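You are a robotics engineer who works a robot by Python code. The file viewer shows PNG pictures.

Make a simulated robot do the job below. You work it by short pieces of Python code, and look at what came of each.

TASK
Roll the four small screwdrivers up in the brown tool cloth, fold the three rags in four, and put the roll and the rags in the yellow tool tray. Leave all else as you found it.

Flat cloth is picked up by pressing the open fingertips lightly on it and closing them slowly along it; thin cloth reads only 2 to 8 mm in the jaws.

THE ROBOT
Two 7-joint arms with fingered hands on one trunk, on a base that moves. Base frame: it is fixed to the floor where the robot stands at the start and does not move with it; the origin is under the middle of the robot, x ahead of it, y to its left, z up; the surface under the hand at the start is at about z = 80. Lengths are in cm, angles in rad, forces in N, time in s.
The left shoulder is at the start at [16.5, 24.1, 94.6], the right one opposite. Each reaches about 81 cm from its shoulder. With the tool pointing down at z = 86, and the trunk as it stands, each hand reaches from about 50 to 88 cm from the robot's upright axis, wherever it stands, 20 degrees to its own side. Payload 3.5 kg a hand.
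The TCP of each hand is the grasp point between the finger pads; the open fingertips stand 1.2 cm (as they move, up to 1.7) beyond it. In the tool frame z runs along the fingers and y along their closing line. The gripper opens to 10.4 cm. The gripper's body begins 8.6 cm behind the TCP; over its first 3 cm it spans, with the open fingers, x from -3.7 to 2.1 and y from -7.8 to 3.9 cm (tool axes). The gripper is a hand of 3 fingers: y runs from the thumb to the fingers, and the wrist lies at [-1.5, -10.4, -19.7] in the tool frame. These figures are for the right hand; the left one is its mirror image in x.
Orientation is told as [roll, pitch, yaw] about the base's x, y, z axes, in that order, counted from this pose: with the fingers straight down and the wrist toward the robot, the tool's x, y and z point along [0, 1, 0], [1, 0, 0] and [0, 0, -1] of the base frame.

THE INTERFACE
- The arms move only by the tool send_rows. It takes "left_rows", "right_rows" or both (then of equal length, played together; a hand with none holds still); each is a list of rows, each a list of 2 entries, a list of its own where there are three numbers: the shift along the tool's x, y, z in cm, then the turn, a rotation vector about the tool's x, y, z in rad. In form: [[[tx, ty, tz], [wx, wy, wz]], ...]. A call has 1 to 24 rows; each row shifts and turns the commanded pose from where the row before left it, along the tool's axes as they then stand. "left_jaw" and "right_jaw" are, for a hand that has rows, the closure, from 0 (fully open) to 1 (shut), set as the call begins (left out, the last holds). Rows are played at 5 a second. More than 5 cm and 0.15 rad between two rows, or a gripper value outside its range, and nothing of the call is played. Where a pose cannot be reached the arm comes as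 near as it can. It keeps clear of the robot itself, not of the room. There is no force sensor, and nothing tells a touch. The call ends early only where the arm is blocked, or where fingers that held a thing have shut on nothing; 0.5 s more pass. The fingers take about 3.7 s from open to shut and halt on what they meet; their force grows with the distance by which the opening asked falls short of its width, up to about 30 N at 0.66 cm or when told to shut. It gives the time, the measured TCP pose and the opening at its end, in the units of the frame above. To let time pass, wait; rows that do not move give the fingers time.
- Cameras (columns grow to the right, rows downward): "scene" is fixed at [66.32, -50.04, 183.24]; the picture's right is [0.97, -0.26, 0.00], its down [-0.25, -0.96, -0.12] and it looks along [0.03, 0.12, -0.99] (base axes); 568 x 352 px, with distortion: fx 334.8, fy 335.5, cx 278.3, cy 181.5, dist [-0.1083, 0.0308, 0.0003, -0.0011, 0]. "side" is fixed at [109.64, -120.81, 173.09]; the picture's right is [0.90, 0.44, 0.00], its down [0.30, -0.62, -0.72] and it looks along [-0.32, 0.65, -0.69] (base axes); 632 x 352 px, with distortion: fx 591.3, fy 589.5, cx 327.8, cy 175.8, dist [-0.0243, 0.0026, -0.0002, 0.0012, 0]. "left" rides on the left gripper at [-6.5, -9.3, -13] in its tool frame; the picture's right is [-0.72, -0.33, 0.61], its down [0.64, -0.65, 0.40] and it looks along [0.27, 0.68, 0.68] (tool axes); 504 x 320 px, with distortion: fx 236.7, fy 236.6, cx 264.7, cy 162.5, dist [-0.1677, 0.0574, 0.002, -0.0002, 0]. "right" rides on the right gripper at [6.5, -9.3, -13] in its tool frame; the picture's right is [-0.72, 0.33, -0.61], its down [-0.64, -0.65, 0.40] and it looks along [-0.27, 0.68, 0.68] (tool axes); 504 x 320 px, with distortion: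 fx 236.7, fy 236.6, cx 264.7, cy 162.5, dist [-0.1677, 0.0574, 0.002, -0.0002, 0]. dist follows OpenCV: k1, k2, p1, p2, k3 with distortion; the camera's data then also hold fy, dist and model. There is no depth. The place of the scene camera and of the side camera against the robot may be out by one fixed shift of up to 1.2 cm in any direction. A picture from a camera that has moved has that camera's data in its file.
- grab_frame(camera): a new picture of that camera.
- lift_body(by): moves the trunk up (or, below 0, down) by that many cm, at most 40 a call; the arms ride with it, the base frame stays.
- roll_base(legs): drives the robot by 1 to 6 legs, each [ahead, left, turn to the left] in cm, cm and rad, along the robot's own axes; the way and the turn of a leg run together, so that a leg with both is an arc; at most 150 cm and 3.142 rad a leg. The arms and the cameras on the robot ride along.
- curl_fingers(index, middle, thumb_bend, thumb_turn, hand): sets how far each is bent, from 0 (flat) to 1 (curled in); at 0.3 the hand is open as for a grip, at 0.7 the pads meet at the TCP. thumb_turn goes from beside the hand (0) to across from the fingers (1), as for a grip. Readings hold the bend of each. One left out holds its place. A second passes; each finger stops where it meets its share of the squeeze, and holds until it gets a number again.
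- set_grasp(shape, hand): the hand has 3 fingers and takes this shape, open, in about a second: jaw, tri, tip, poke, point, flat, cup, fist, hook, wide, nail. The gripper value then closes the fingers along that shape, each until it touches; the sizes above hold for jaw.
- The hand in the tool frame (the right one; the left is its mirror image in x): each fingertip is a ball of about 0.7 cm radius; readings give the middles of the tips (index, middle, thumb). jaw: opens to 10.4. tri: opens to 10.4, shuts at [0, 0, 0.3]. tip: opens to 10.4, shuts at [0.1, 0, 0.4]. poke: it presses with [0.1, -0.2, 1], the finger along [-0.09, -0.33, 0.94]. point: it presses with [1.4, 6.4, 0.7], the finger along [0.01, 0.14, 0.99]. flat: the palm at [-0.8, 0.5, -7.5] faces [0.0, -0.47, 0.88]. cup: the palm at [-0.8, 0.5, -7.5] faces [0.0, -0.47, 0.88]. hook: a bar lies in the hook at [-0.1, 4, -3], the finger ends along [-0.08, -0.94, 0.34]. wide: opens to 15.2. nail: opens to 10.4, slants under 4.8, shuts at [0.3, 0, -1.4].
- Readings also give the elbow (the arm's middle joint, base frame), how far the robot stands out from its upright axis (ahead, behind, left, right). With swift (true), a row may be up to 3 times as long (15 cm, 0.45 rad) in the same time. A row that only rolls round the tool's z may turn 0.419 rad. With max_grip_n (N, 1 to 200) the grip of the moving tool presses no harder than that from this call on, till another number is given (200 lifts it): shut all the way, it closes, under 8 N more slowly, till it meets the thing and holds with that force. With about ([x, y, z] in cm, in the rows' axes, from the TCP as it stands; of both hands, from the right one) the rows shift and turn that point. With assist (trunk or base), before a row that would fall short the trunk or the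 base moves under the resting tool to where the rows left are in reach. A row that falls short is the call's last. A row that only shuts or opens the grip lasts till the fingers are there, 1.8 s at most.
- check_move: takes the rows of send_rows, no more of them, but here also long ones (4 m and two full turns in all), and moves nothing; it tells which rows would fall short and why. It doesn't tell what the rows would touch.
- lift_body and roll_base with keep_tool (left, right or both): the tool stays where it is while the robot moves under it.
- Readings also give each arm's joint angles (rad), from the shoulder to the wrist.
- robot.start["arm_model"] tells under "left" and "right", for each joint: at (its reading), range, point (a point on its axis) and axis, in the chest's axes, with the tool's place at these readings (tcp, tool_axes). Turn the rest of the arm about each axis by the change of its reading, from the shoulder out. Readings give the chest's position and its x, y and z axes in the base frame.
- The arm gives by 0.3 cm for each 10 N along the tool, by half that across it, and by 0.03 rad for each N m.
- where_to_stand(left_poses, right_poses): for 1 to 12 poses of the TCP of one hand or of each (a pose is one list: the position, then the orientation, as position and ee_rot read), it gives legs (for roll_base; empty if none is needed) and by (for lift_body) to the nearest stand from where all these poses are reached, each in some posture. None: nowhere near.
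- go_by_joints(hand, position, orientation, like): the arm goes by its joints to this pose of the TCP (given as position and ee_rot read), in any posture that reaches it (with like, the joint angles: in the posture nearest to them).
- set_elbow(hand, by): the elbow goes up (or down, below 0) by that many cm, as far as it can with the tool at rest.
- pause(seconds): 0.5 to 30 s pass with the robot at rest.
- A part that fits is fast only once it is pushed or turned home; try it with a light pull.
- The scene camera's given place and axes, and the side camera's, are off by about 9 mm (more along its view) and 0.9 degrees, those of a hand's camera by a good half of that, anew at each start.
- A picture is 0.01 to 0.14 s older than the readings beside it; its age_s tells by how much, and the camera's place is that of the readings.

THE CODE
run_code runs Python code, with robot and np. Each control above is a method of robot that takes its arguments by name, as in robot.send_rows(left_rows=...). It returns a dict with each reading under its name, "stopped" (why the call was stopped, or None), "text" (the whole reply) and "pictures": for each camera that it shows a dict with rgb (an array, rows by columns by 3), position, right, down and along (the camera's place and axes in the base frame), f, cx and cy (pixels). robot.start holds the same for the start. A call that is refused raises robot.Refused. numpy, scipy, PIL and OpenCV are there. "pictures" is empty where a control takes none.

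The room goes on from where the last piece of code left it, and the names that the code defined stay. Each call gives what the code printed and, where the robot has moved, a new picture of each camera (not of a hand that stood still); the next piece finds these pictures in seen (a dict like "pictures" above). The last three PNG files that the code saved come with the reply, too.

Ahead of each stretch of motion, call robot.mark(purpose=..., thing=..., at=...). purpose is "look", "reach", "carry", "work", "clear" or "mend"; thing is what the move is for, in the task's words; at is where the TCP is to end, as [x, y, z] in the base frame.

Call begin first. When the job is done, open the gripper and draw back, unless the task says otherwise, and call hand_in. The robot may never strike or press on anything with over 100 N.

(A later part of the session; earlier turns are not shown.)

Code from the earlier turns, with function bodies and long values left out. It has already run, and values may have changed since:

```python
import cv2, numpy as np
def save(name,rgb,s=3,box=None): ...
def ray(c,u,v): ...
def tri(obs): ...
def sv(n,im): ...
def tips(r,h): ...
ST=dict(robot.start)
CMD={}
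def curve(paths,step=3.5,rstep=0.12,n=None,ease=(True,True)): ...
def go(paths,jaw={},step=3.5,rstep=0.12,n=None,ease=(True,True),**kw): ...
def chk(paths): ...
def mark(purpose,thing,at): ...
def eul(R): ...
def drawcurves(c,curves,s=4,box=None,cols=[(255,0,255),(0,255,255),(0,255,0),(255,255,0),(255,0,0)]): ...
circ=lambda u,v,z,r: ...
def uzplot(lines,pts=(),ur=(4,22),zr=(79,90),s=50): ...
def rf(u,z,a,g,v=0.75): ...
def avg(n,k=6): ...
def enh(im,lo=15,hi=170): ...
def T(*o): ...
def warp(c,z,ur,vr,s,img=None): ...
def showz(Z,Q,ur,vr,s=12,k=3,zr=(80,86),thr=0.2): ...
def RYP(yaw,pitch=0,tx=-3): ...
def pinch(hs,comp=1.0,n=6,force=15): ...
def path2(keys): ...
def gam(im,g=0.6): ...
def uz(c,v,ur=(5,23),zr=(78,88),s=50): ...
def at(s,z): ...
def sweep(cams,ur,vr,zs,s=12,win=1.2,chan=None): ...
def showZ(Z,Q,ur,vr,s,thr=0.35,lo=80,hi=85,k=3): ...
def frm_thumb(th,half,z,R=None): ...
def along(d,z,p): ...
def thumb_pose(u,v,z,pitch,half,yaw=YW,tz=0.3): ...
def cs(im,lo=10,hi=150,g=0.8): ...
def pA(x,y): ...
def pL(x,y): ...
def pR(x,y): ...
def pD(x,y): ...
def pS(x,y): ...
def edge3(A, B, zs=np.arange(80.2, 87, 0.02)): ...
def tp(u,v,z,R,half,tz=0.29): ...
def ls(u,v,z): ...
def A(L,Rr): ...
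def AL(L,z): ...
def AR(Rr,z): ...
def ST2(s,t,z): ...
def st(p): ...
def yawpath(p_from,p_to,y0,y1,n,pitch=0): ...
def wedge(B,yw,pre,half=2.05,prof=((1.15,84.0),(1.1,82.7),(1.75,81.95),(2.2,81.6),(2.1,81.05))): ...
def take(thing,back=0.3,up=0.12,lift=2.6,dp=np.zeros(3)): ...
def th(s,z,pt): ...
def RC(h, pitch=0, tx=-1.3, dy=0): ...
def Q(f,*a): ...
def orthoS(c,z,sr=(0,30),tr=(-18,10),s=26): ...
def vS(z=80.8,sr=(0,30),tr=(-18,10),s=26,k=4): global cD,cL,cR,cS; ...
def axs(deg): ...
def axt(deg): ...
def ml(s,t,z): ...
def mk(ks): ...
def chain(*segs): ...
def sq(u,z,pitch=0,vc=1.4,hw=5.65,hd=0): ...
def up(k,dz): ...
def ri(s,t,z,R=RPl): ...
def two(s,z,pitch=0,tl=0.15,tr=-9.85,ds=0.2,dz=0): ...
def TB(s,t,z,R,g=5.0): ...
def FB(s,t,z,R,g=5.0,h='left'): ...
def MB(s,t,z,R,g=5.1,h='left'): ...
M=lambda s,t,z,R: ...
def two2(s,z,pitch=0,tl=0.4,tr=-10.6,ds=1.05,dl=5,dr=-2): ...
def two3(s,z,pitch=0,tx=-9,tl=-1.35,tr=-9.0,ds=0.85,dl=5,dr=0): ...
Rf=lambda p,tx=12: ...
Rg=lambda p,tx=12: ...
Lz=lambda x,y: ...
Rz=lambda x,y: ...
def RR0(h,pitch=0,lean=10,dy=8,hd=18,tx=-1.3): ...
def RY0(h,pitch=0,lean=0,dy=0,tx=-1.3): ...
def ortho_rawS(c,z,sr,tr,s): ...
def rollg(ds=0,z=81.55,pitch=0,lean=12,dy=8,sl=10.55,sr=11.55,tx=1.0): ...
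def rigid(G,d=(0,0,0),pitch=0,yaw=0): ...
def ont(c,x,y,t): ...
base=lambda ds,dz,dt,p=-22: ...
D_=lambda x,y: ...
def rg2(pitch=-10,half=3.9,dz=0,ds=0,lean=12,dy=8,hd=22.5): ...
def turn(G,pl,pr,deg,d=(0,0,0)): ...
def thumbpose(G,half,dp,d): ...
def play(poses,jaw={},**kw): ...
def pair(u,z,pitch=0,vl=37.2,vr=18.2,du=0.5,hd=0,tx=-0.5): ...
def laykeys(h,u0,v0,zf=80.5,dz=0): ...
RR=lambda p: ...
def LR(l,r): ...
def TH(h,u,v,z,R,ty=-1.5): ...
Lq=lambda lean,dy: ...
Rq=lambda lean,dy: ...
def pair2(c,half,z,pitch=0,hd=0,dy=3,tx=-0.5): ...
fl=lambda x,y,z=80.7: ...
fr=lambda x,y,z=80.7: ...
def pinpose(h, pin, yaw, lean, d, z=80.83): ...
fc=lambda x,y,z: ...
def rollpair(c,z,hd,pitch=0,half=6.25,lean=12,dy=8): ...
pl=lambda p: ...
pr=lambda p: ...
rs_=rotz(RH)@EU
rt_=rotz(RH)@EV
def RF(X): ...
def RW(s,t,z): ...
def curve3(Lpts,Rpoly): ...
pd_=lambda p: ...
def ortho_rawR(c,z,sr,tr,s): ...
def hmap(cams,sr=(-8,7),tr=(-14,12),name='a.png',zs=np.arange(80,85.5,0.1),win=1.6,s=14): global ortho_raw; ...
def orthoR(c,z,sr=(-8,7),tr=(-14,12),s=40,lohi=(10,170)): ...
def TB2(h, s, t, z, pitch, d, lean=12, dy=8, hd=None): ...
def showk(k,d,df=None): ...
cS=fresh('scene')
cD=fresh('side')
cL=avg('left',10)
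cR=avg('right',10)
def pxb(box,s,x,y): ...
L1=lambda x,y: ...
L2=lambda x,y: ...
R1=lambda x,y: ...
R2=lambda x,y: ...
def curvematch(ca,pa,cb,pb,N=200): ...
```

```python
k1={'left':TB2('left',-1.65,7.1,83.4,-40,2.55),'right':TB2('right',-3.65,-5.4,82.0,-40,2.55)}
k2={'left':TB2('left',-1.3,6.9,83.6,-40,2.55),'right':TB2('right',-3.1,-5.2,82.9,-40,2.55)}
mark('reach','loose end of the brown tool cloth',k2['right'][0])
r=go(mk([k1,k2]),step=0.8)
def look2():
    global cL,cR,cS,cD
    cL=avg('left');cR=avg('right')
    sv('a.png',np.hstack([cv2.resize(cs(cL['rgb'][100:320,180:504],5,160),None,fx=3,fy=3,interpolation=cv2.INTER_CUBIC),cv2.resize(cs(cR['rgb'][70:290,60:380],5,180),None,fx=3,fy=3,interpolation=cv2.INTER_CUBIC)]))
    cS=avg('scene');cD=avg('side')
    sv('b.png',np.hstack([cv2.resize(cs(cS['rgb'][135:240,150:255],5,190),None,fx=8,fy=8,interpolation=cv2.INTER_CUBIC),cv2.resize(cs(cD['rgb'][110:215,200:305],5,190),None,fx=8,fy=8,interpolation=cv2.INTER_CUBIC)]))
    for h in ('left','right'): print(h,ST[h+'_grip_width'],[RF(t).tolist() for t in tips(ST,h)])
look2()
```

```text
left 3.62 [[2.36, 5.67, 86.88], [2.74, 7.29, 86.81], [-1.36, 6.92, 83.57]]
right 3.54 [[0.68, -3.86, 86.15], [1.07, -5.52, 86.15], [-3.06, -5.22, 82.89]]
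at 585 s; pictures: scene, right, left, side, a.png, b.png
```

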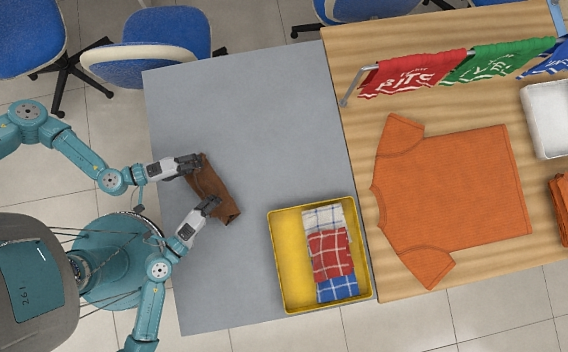

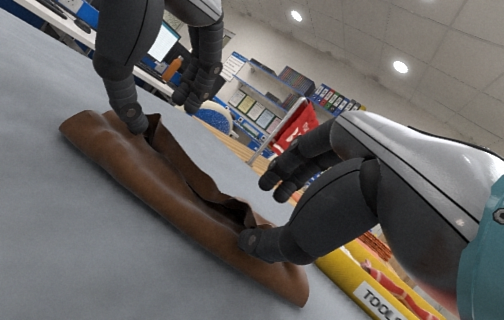

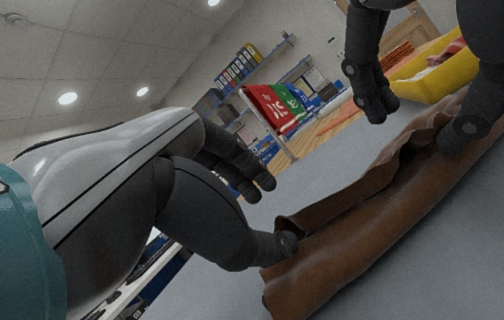

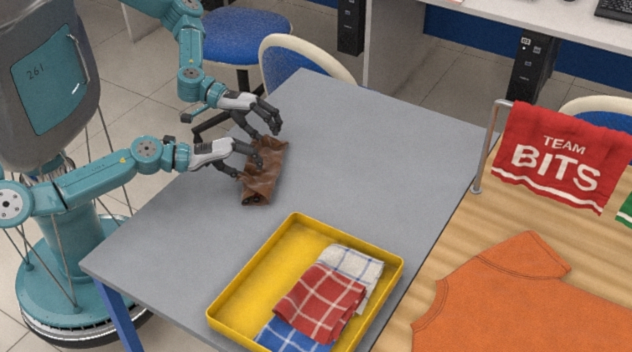

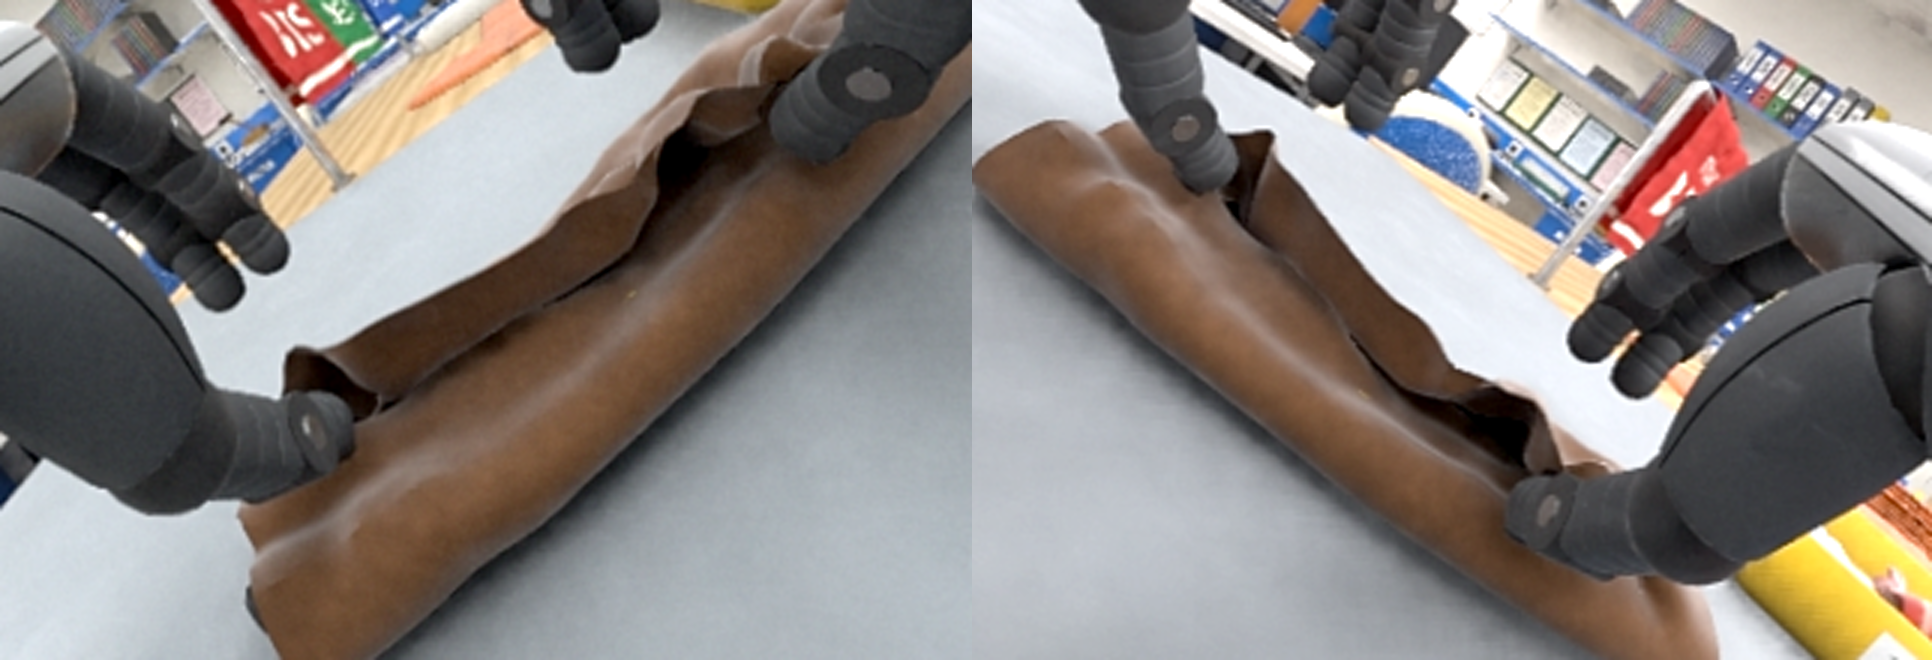

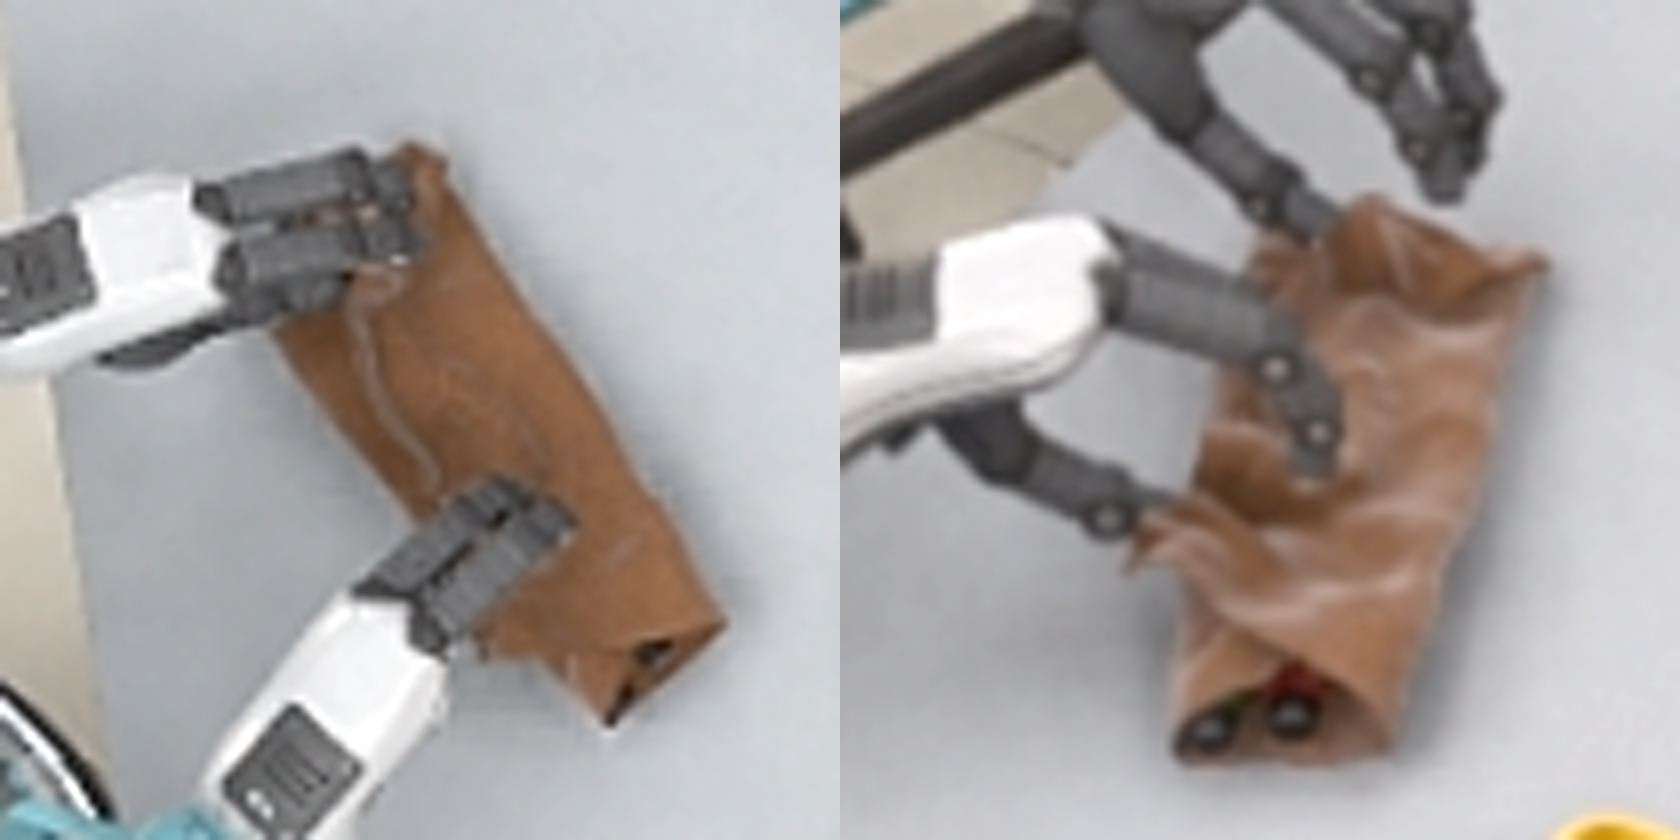

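```python
mark('work','pinch the loose end of the brown tool cloth',CMD['right'][0]-CMD['right'][1][:,1]*1.5)
prof=[.2,.4,.6,.8,1,1,1]
r=play({h:[(CMD[h][0]-CMD[h][1][:,1]*1.5*f,CMD[h][1]) for f in prof] for h in ('left','right')},{'left':1,'right':1},max_grip_n=15)
look2();print(ST['stopped'])
```

```text
left 0.0 [[-0.44, 6.12, 84.41], [-0.13, 7.85, 84.18], [-1.06, 6.97, 83.66]]
right 0.0 [[-2.06, -4.2, 83.9], [-1.85, -6.16, 83.39], [-2.85, -5.16, 83.0]]
None
at 588 s; pictures: scene, right, left, side, a.png, b.png
```

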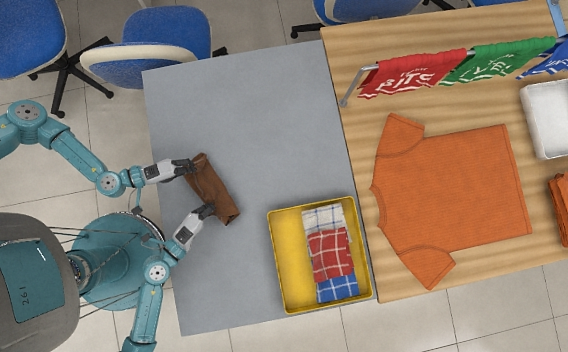

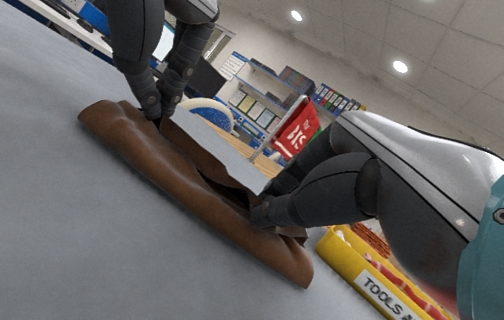

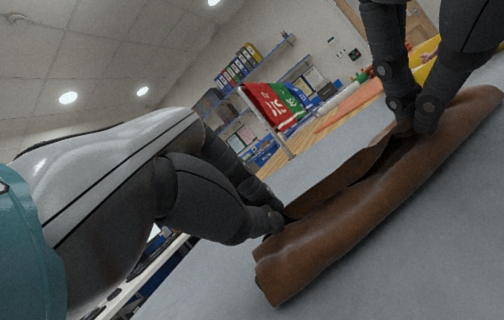

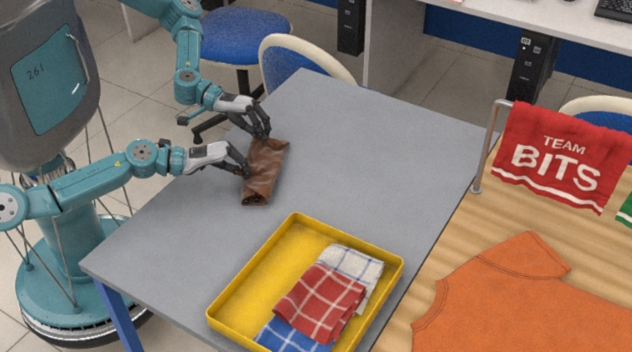

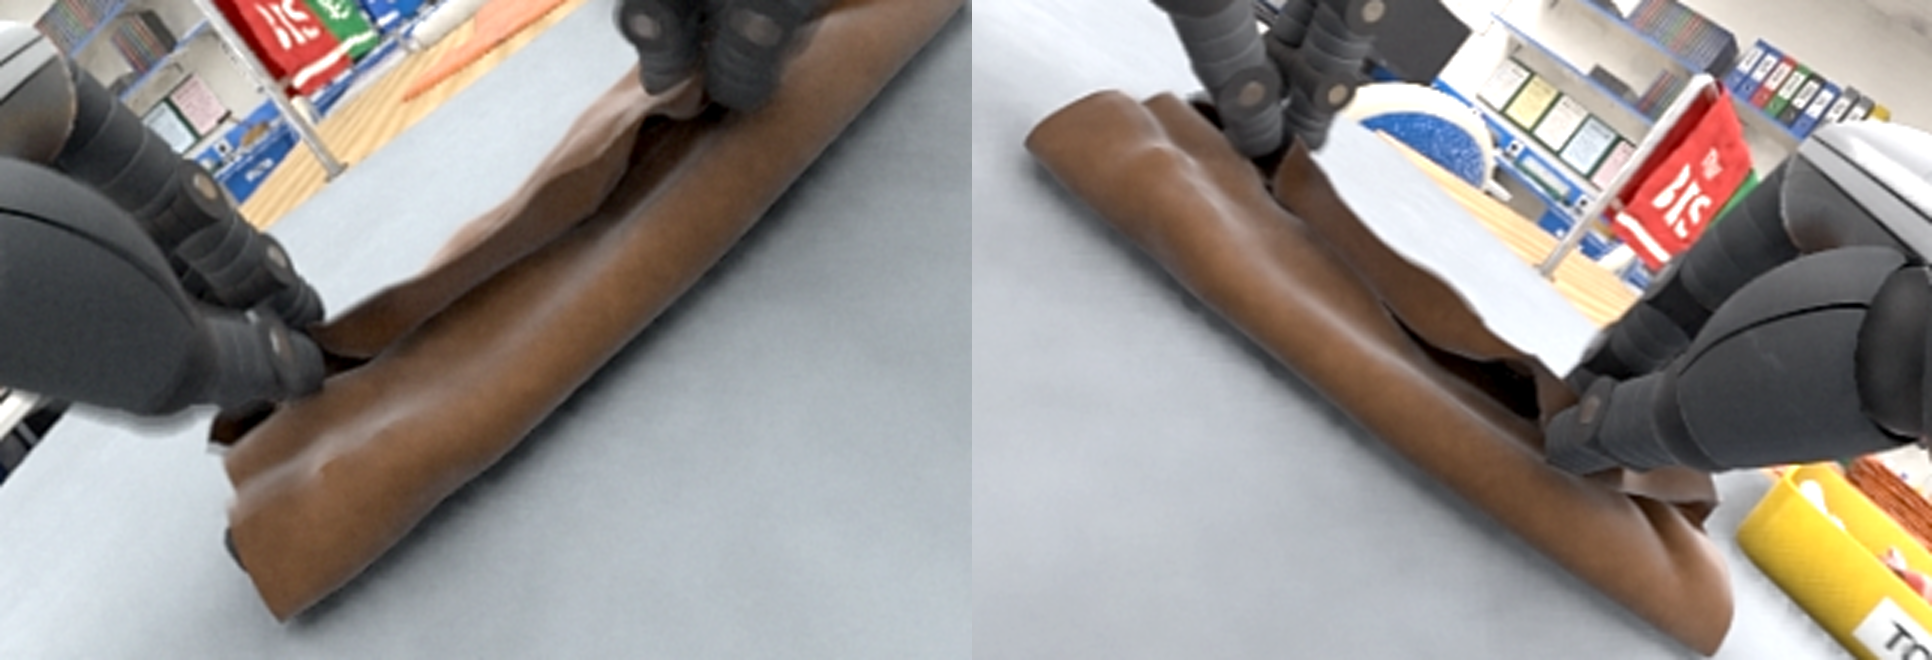

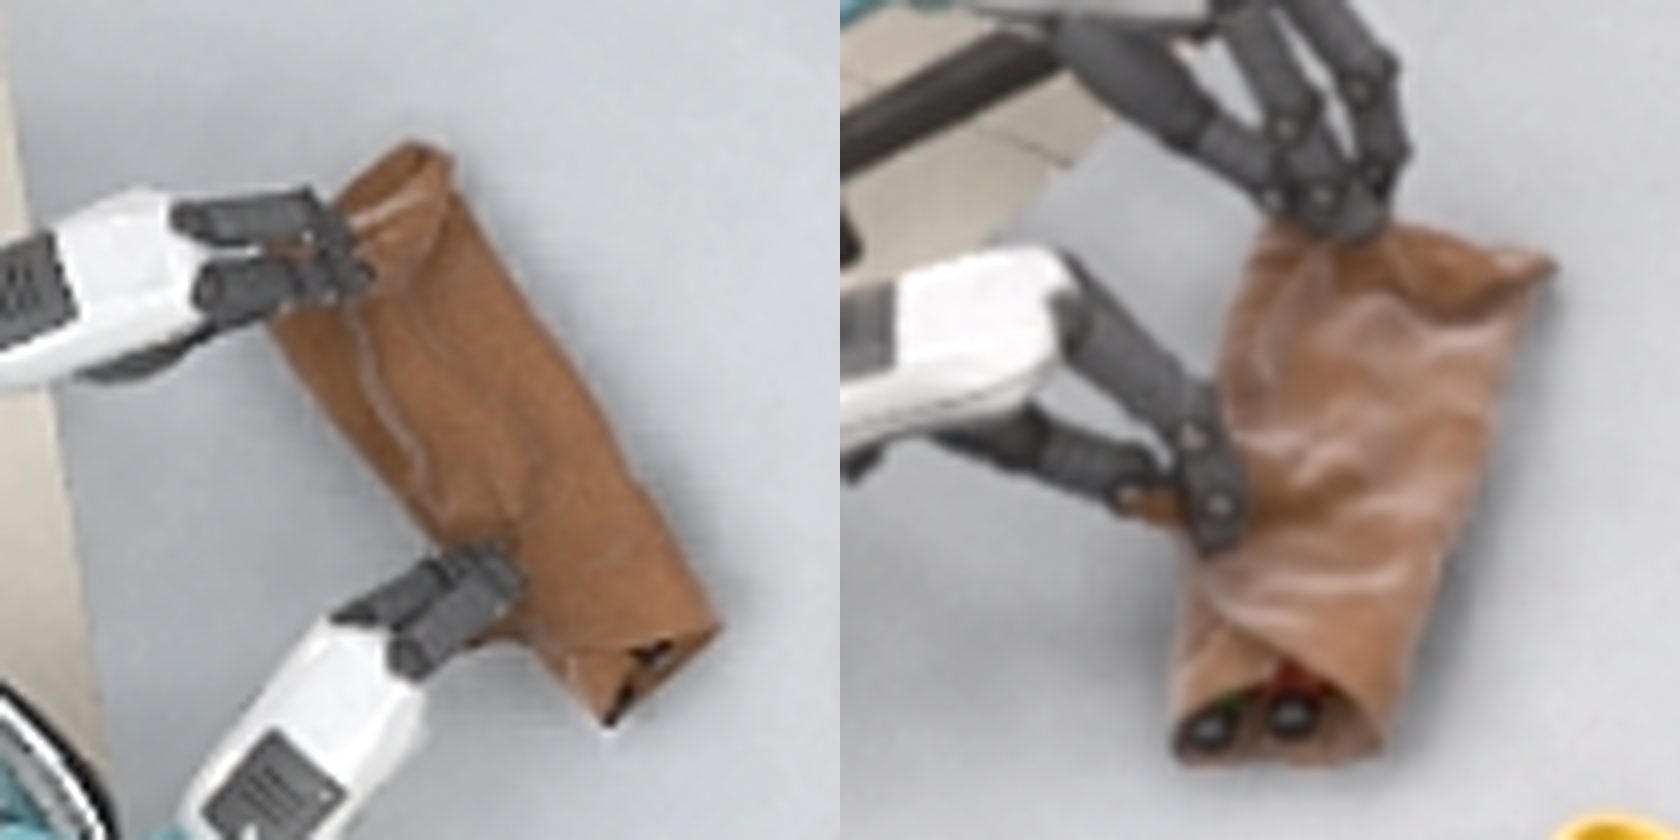

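```python
def shiftk(dl,dr,dp=0):
    out={}
    for h,d in (('left',dl),('right',dr)):
        out[h]=(CMD[h][0]+rs_*d[0]+rt_*d[1]+np.array([0,0,d[2]]),CMD[h][1])
    return out
k1=shiftk((-1.0,0.05,0.9),(-0.7,-0.05,1.1));k2=shiftk((-4.0,0.2,1.2),(-3.0,-0.2,1.6))
mark('work','tighten the roll of brown tool cloth',k2['right'][0])
r=go(mk([k1,k2]),step=0.9)
look2();print(ST['stopped'])
```

```text
left 0.0 [[-4.29, 6.66, 85.6], [-4.38, 8.05, 85.31], [-4.99, 7.31, 85.0]]
right 0.0 [[-4.82, -5.0, 85.43], [-4.72, -6.26, 85.1], [-5.57, -5.42, 84.91]]
None
at 589 s; pictures: scene, right, left, side, a.png, b.png
```

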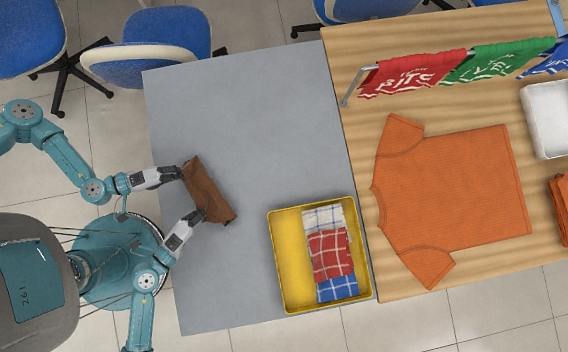

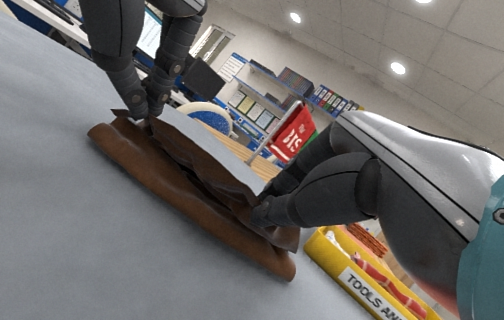

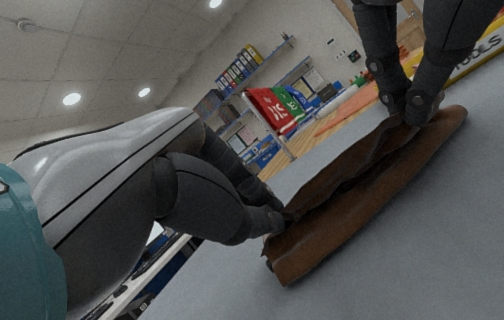

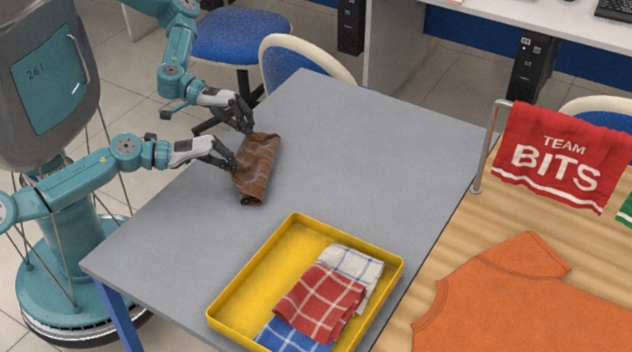

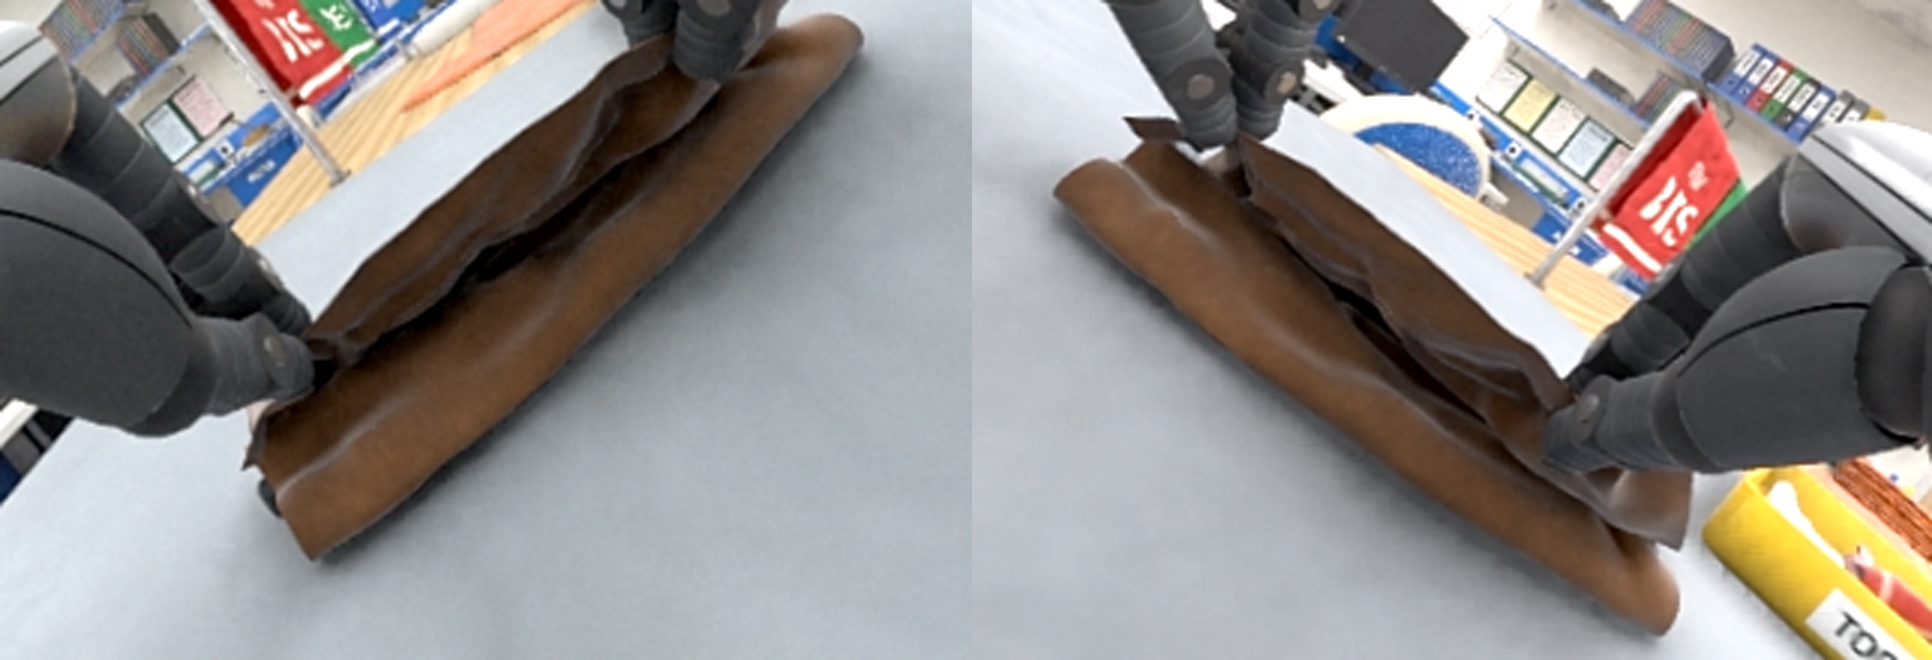

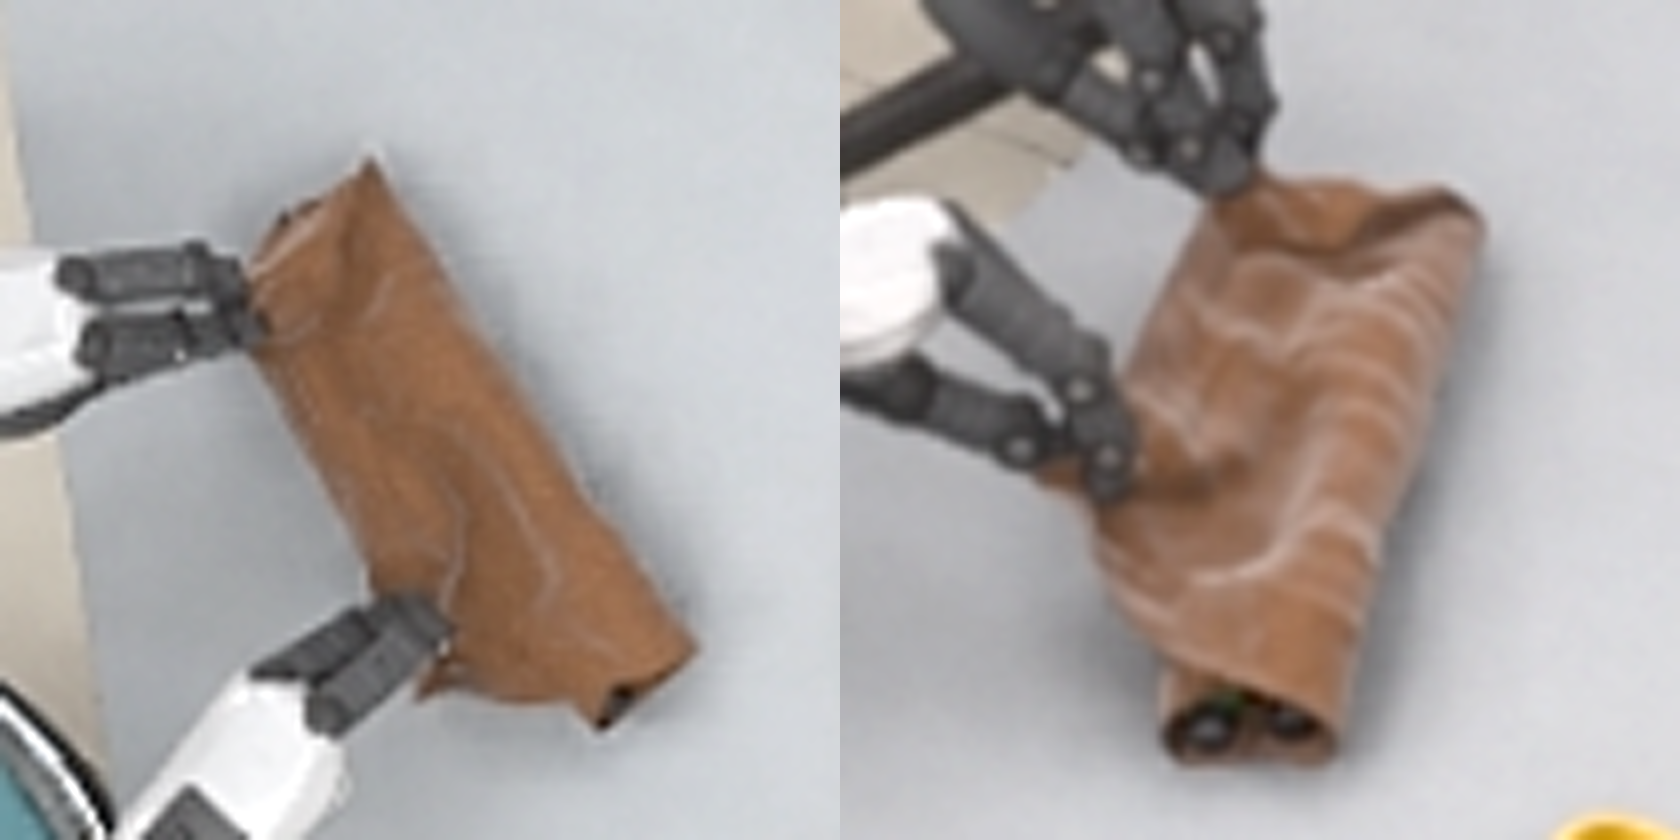

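```python
k2=shiftk((-3.8,0.0,-0.4),(-2.8,-0.6,-0.4))
mark('work','tighten the roll of brown tool cloth',k2['right'][0])
r=go(mk([k2]),step=0.9)
look2();print(ST['stopped'])
sv('c.png',np.hstack([orthoR(cS,82,(-12,6),s=30,lohi=(5,190)),orthoR(cD,82,(-12,6),s=30,lohi=(5,190))]))
```

```text
left 0.0 [[-8.06, 6.62, 85.17], [-8.15, 8.01, 84.88], [-8.76, 7.27, 84.57]]
right 0.0 [[-7.58, -5.51, 85.04], [-7.49, -6.78, 84.71], [-8.33, -5.93, 84.52]]
None
at 591 s; pictures: scene, right, left, side, a.png, b.png, c.png
```

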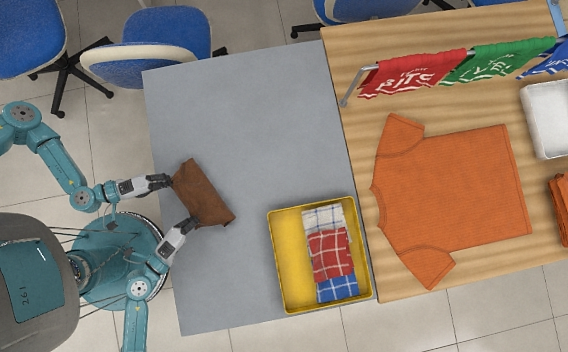

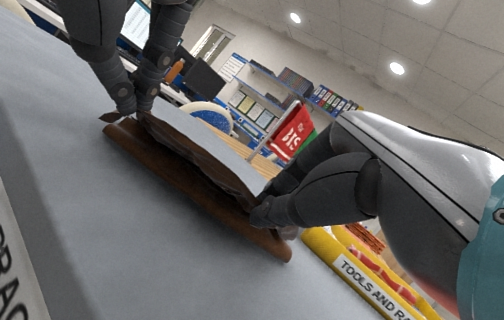

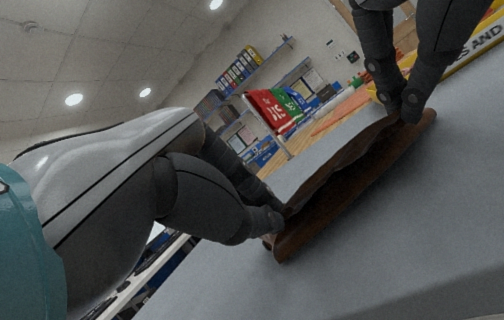

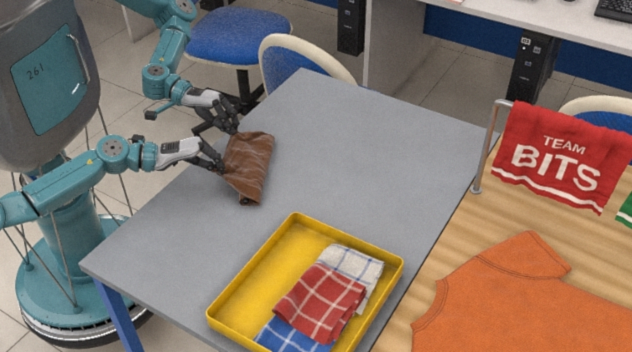

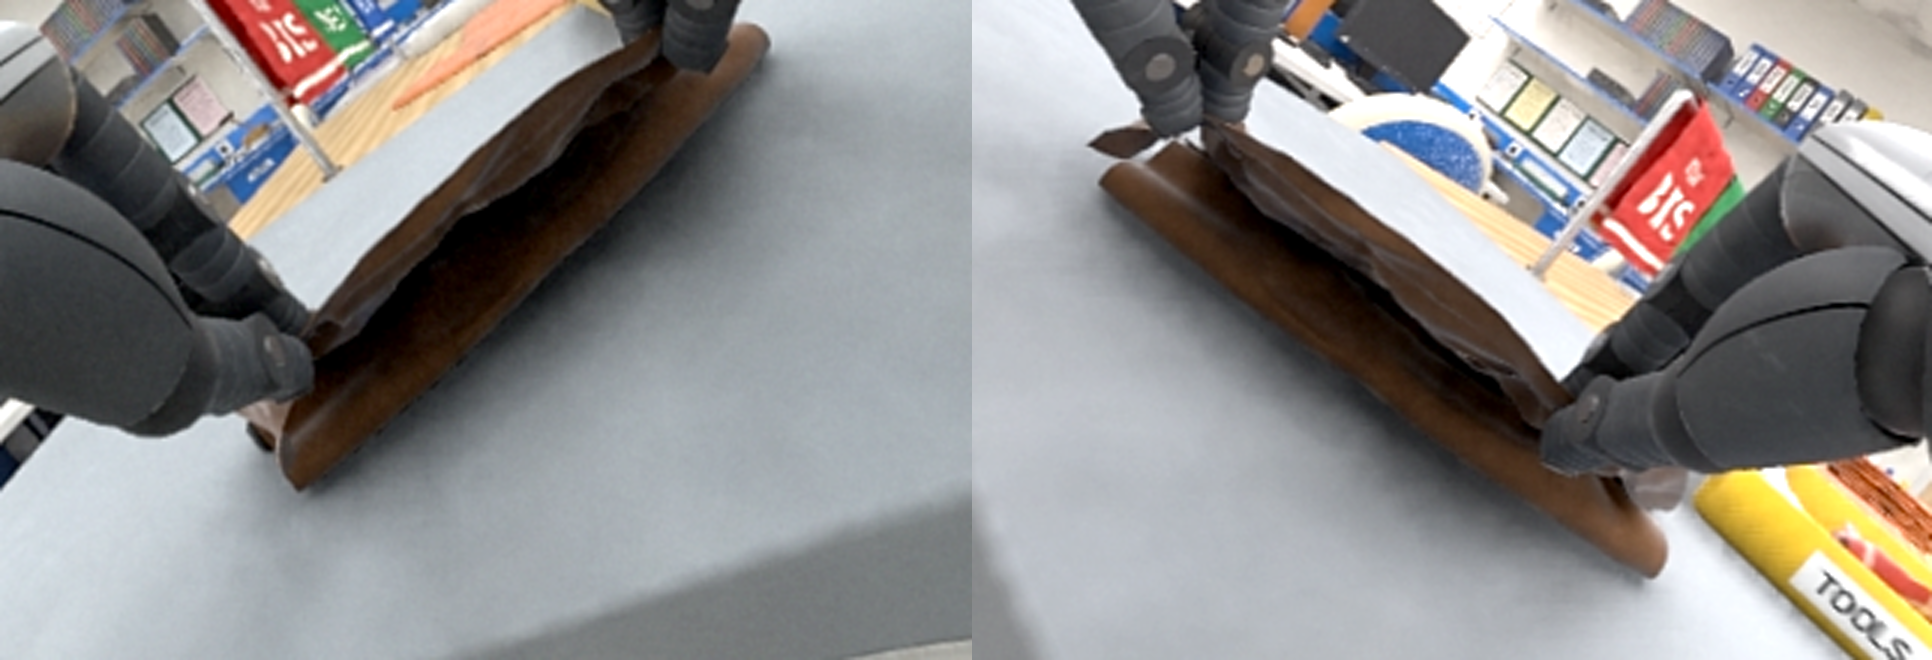

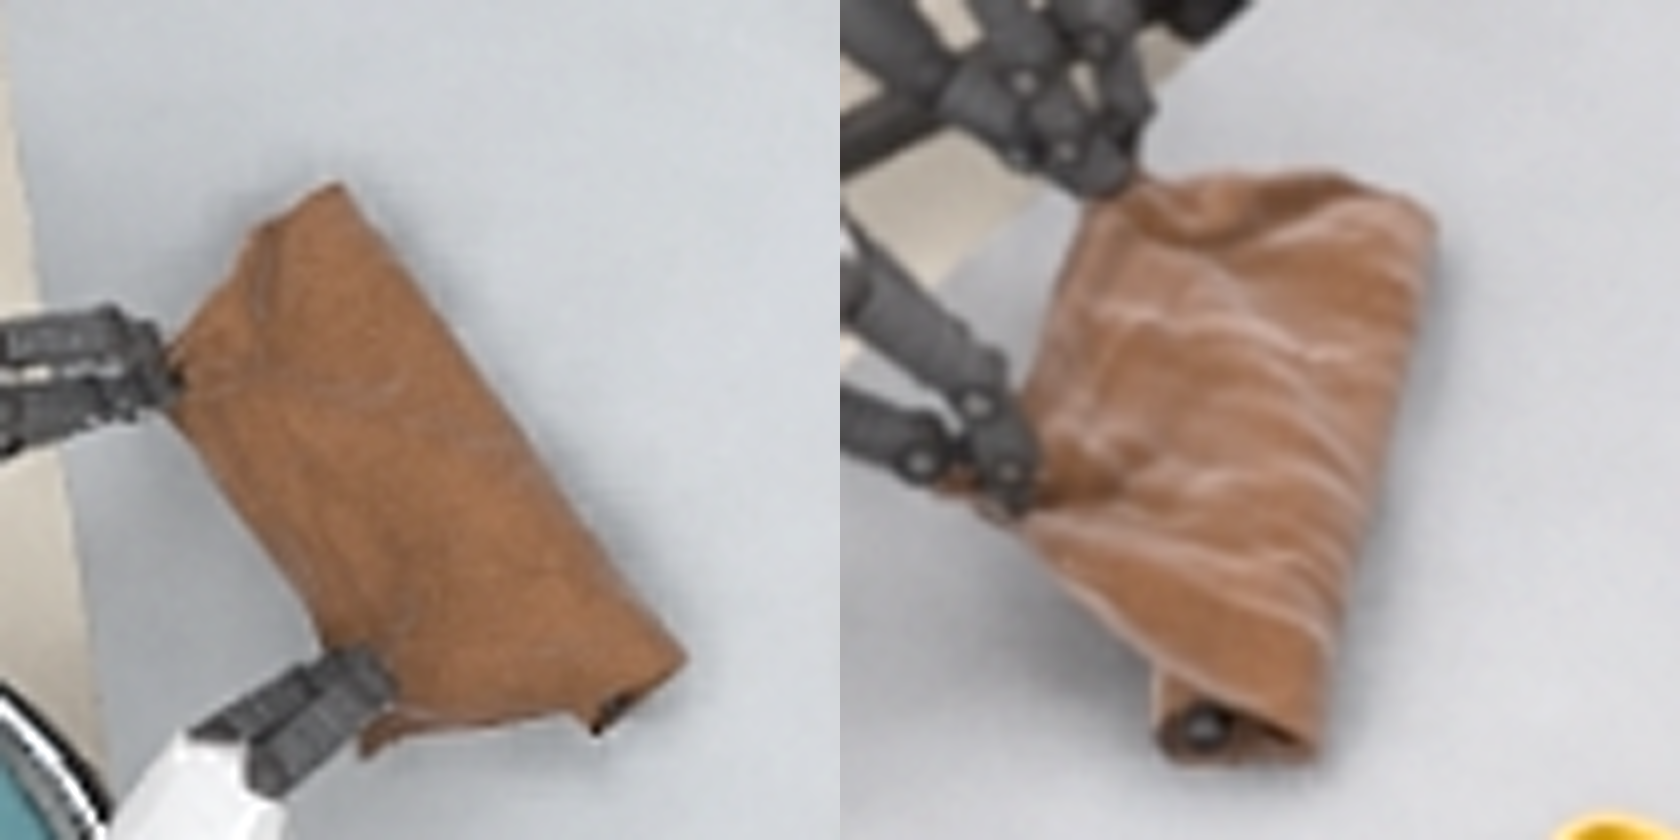

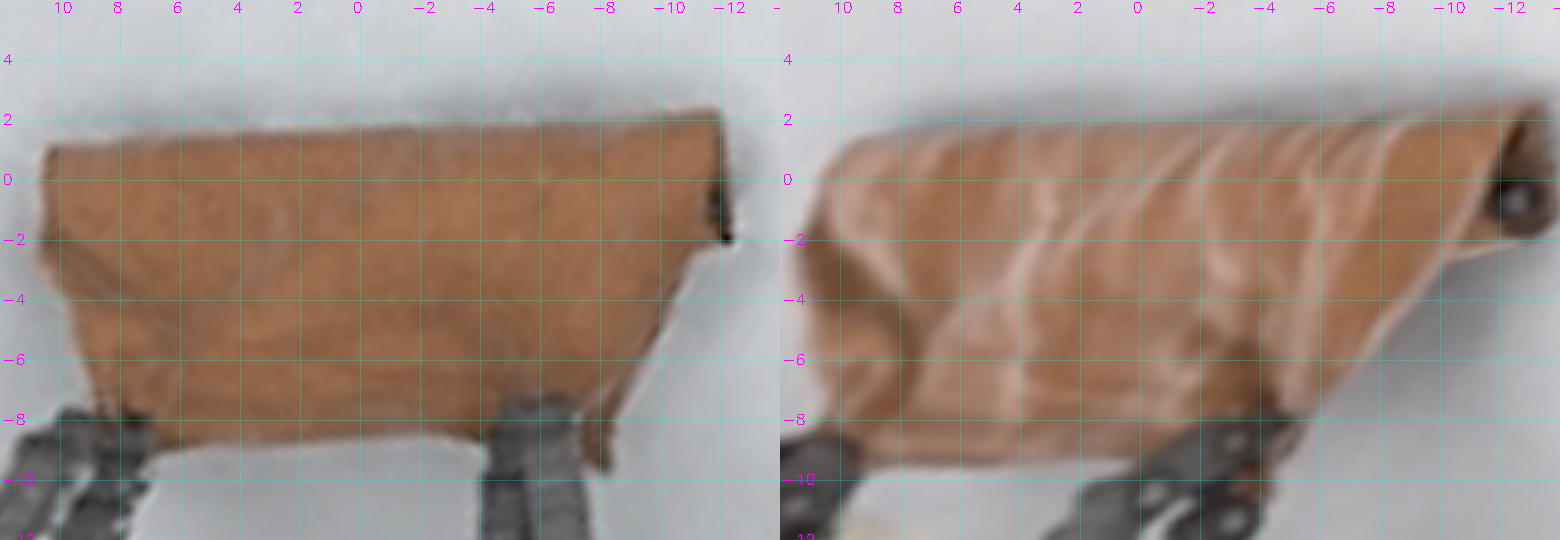

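```python
k2=shiftk((-2.8,0.0,-0.3),(-1.9,-0.4,-0.3))
print(chk(curve(mk([k2]),step=0.9))['text'][:80])
mark('work','tighten the roll of brown tool cloth',k2['right'][0])
r=go(mk([k2]),step=0.9)
look2();print(ST['stopped'])
sv('c.png',np.hstack([orthoR(cS,82,(-13,6),s=30,lohi=(5,190)),orthoR(cD,82,(-13,6),s=30,lohi=(5,190))]))
```

```text
every row is in reach
left fingertips at the last pose, as now bent (base frame): [[36.8, -33.8, 84.9], [36.3, -32.6, 84.6], [35.9, -33.4, 84.3]]
right fingertips at the last pose, as now bent (base frame): [[42.1, -45.4, 84.8], [42.6, -46.6, 84.4], [41.6, -46.0, 84.2]]
every row is in reach
left fingertips at the last pose, as now bent (base frame)
left 0.0 [[-10.88, 6.54, 84.9], [-10.97, 7.92, 84.61], [-11.58, 7.19, 84.3]]
right 0.0 [[-9.5, -5.8, 84.81], [-9.47, -7.1, 84.38], [-10.31, -6.25, 84.19]]
None
at 593 s; pictures: scene, right, left, side, a.png, b.png, c.png
```

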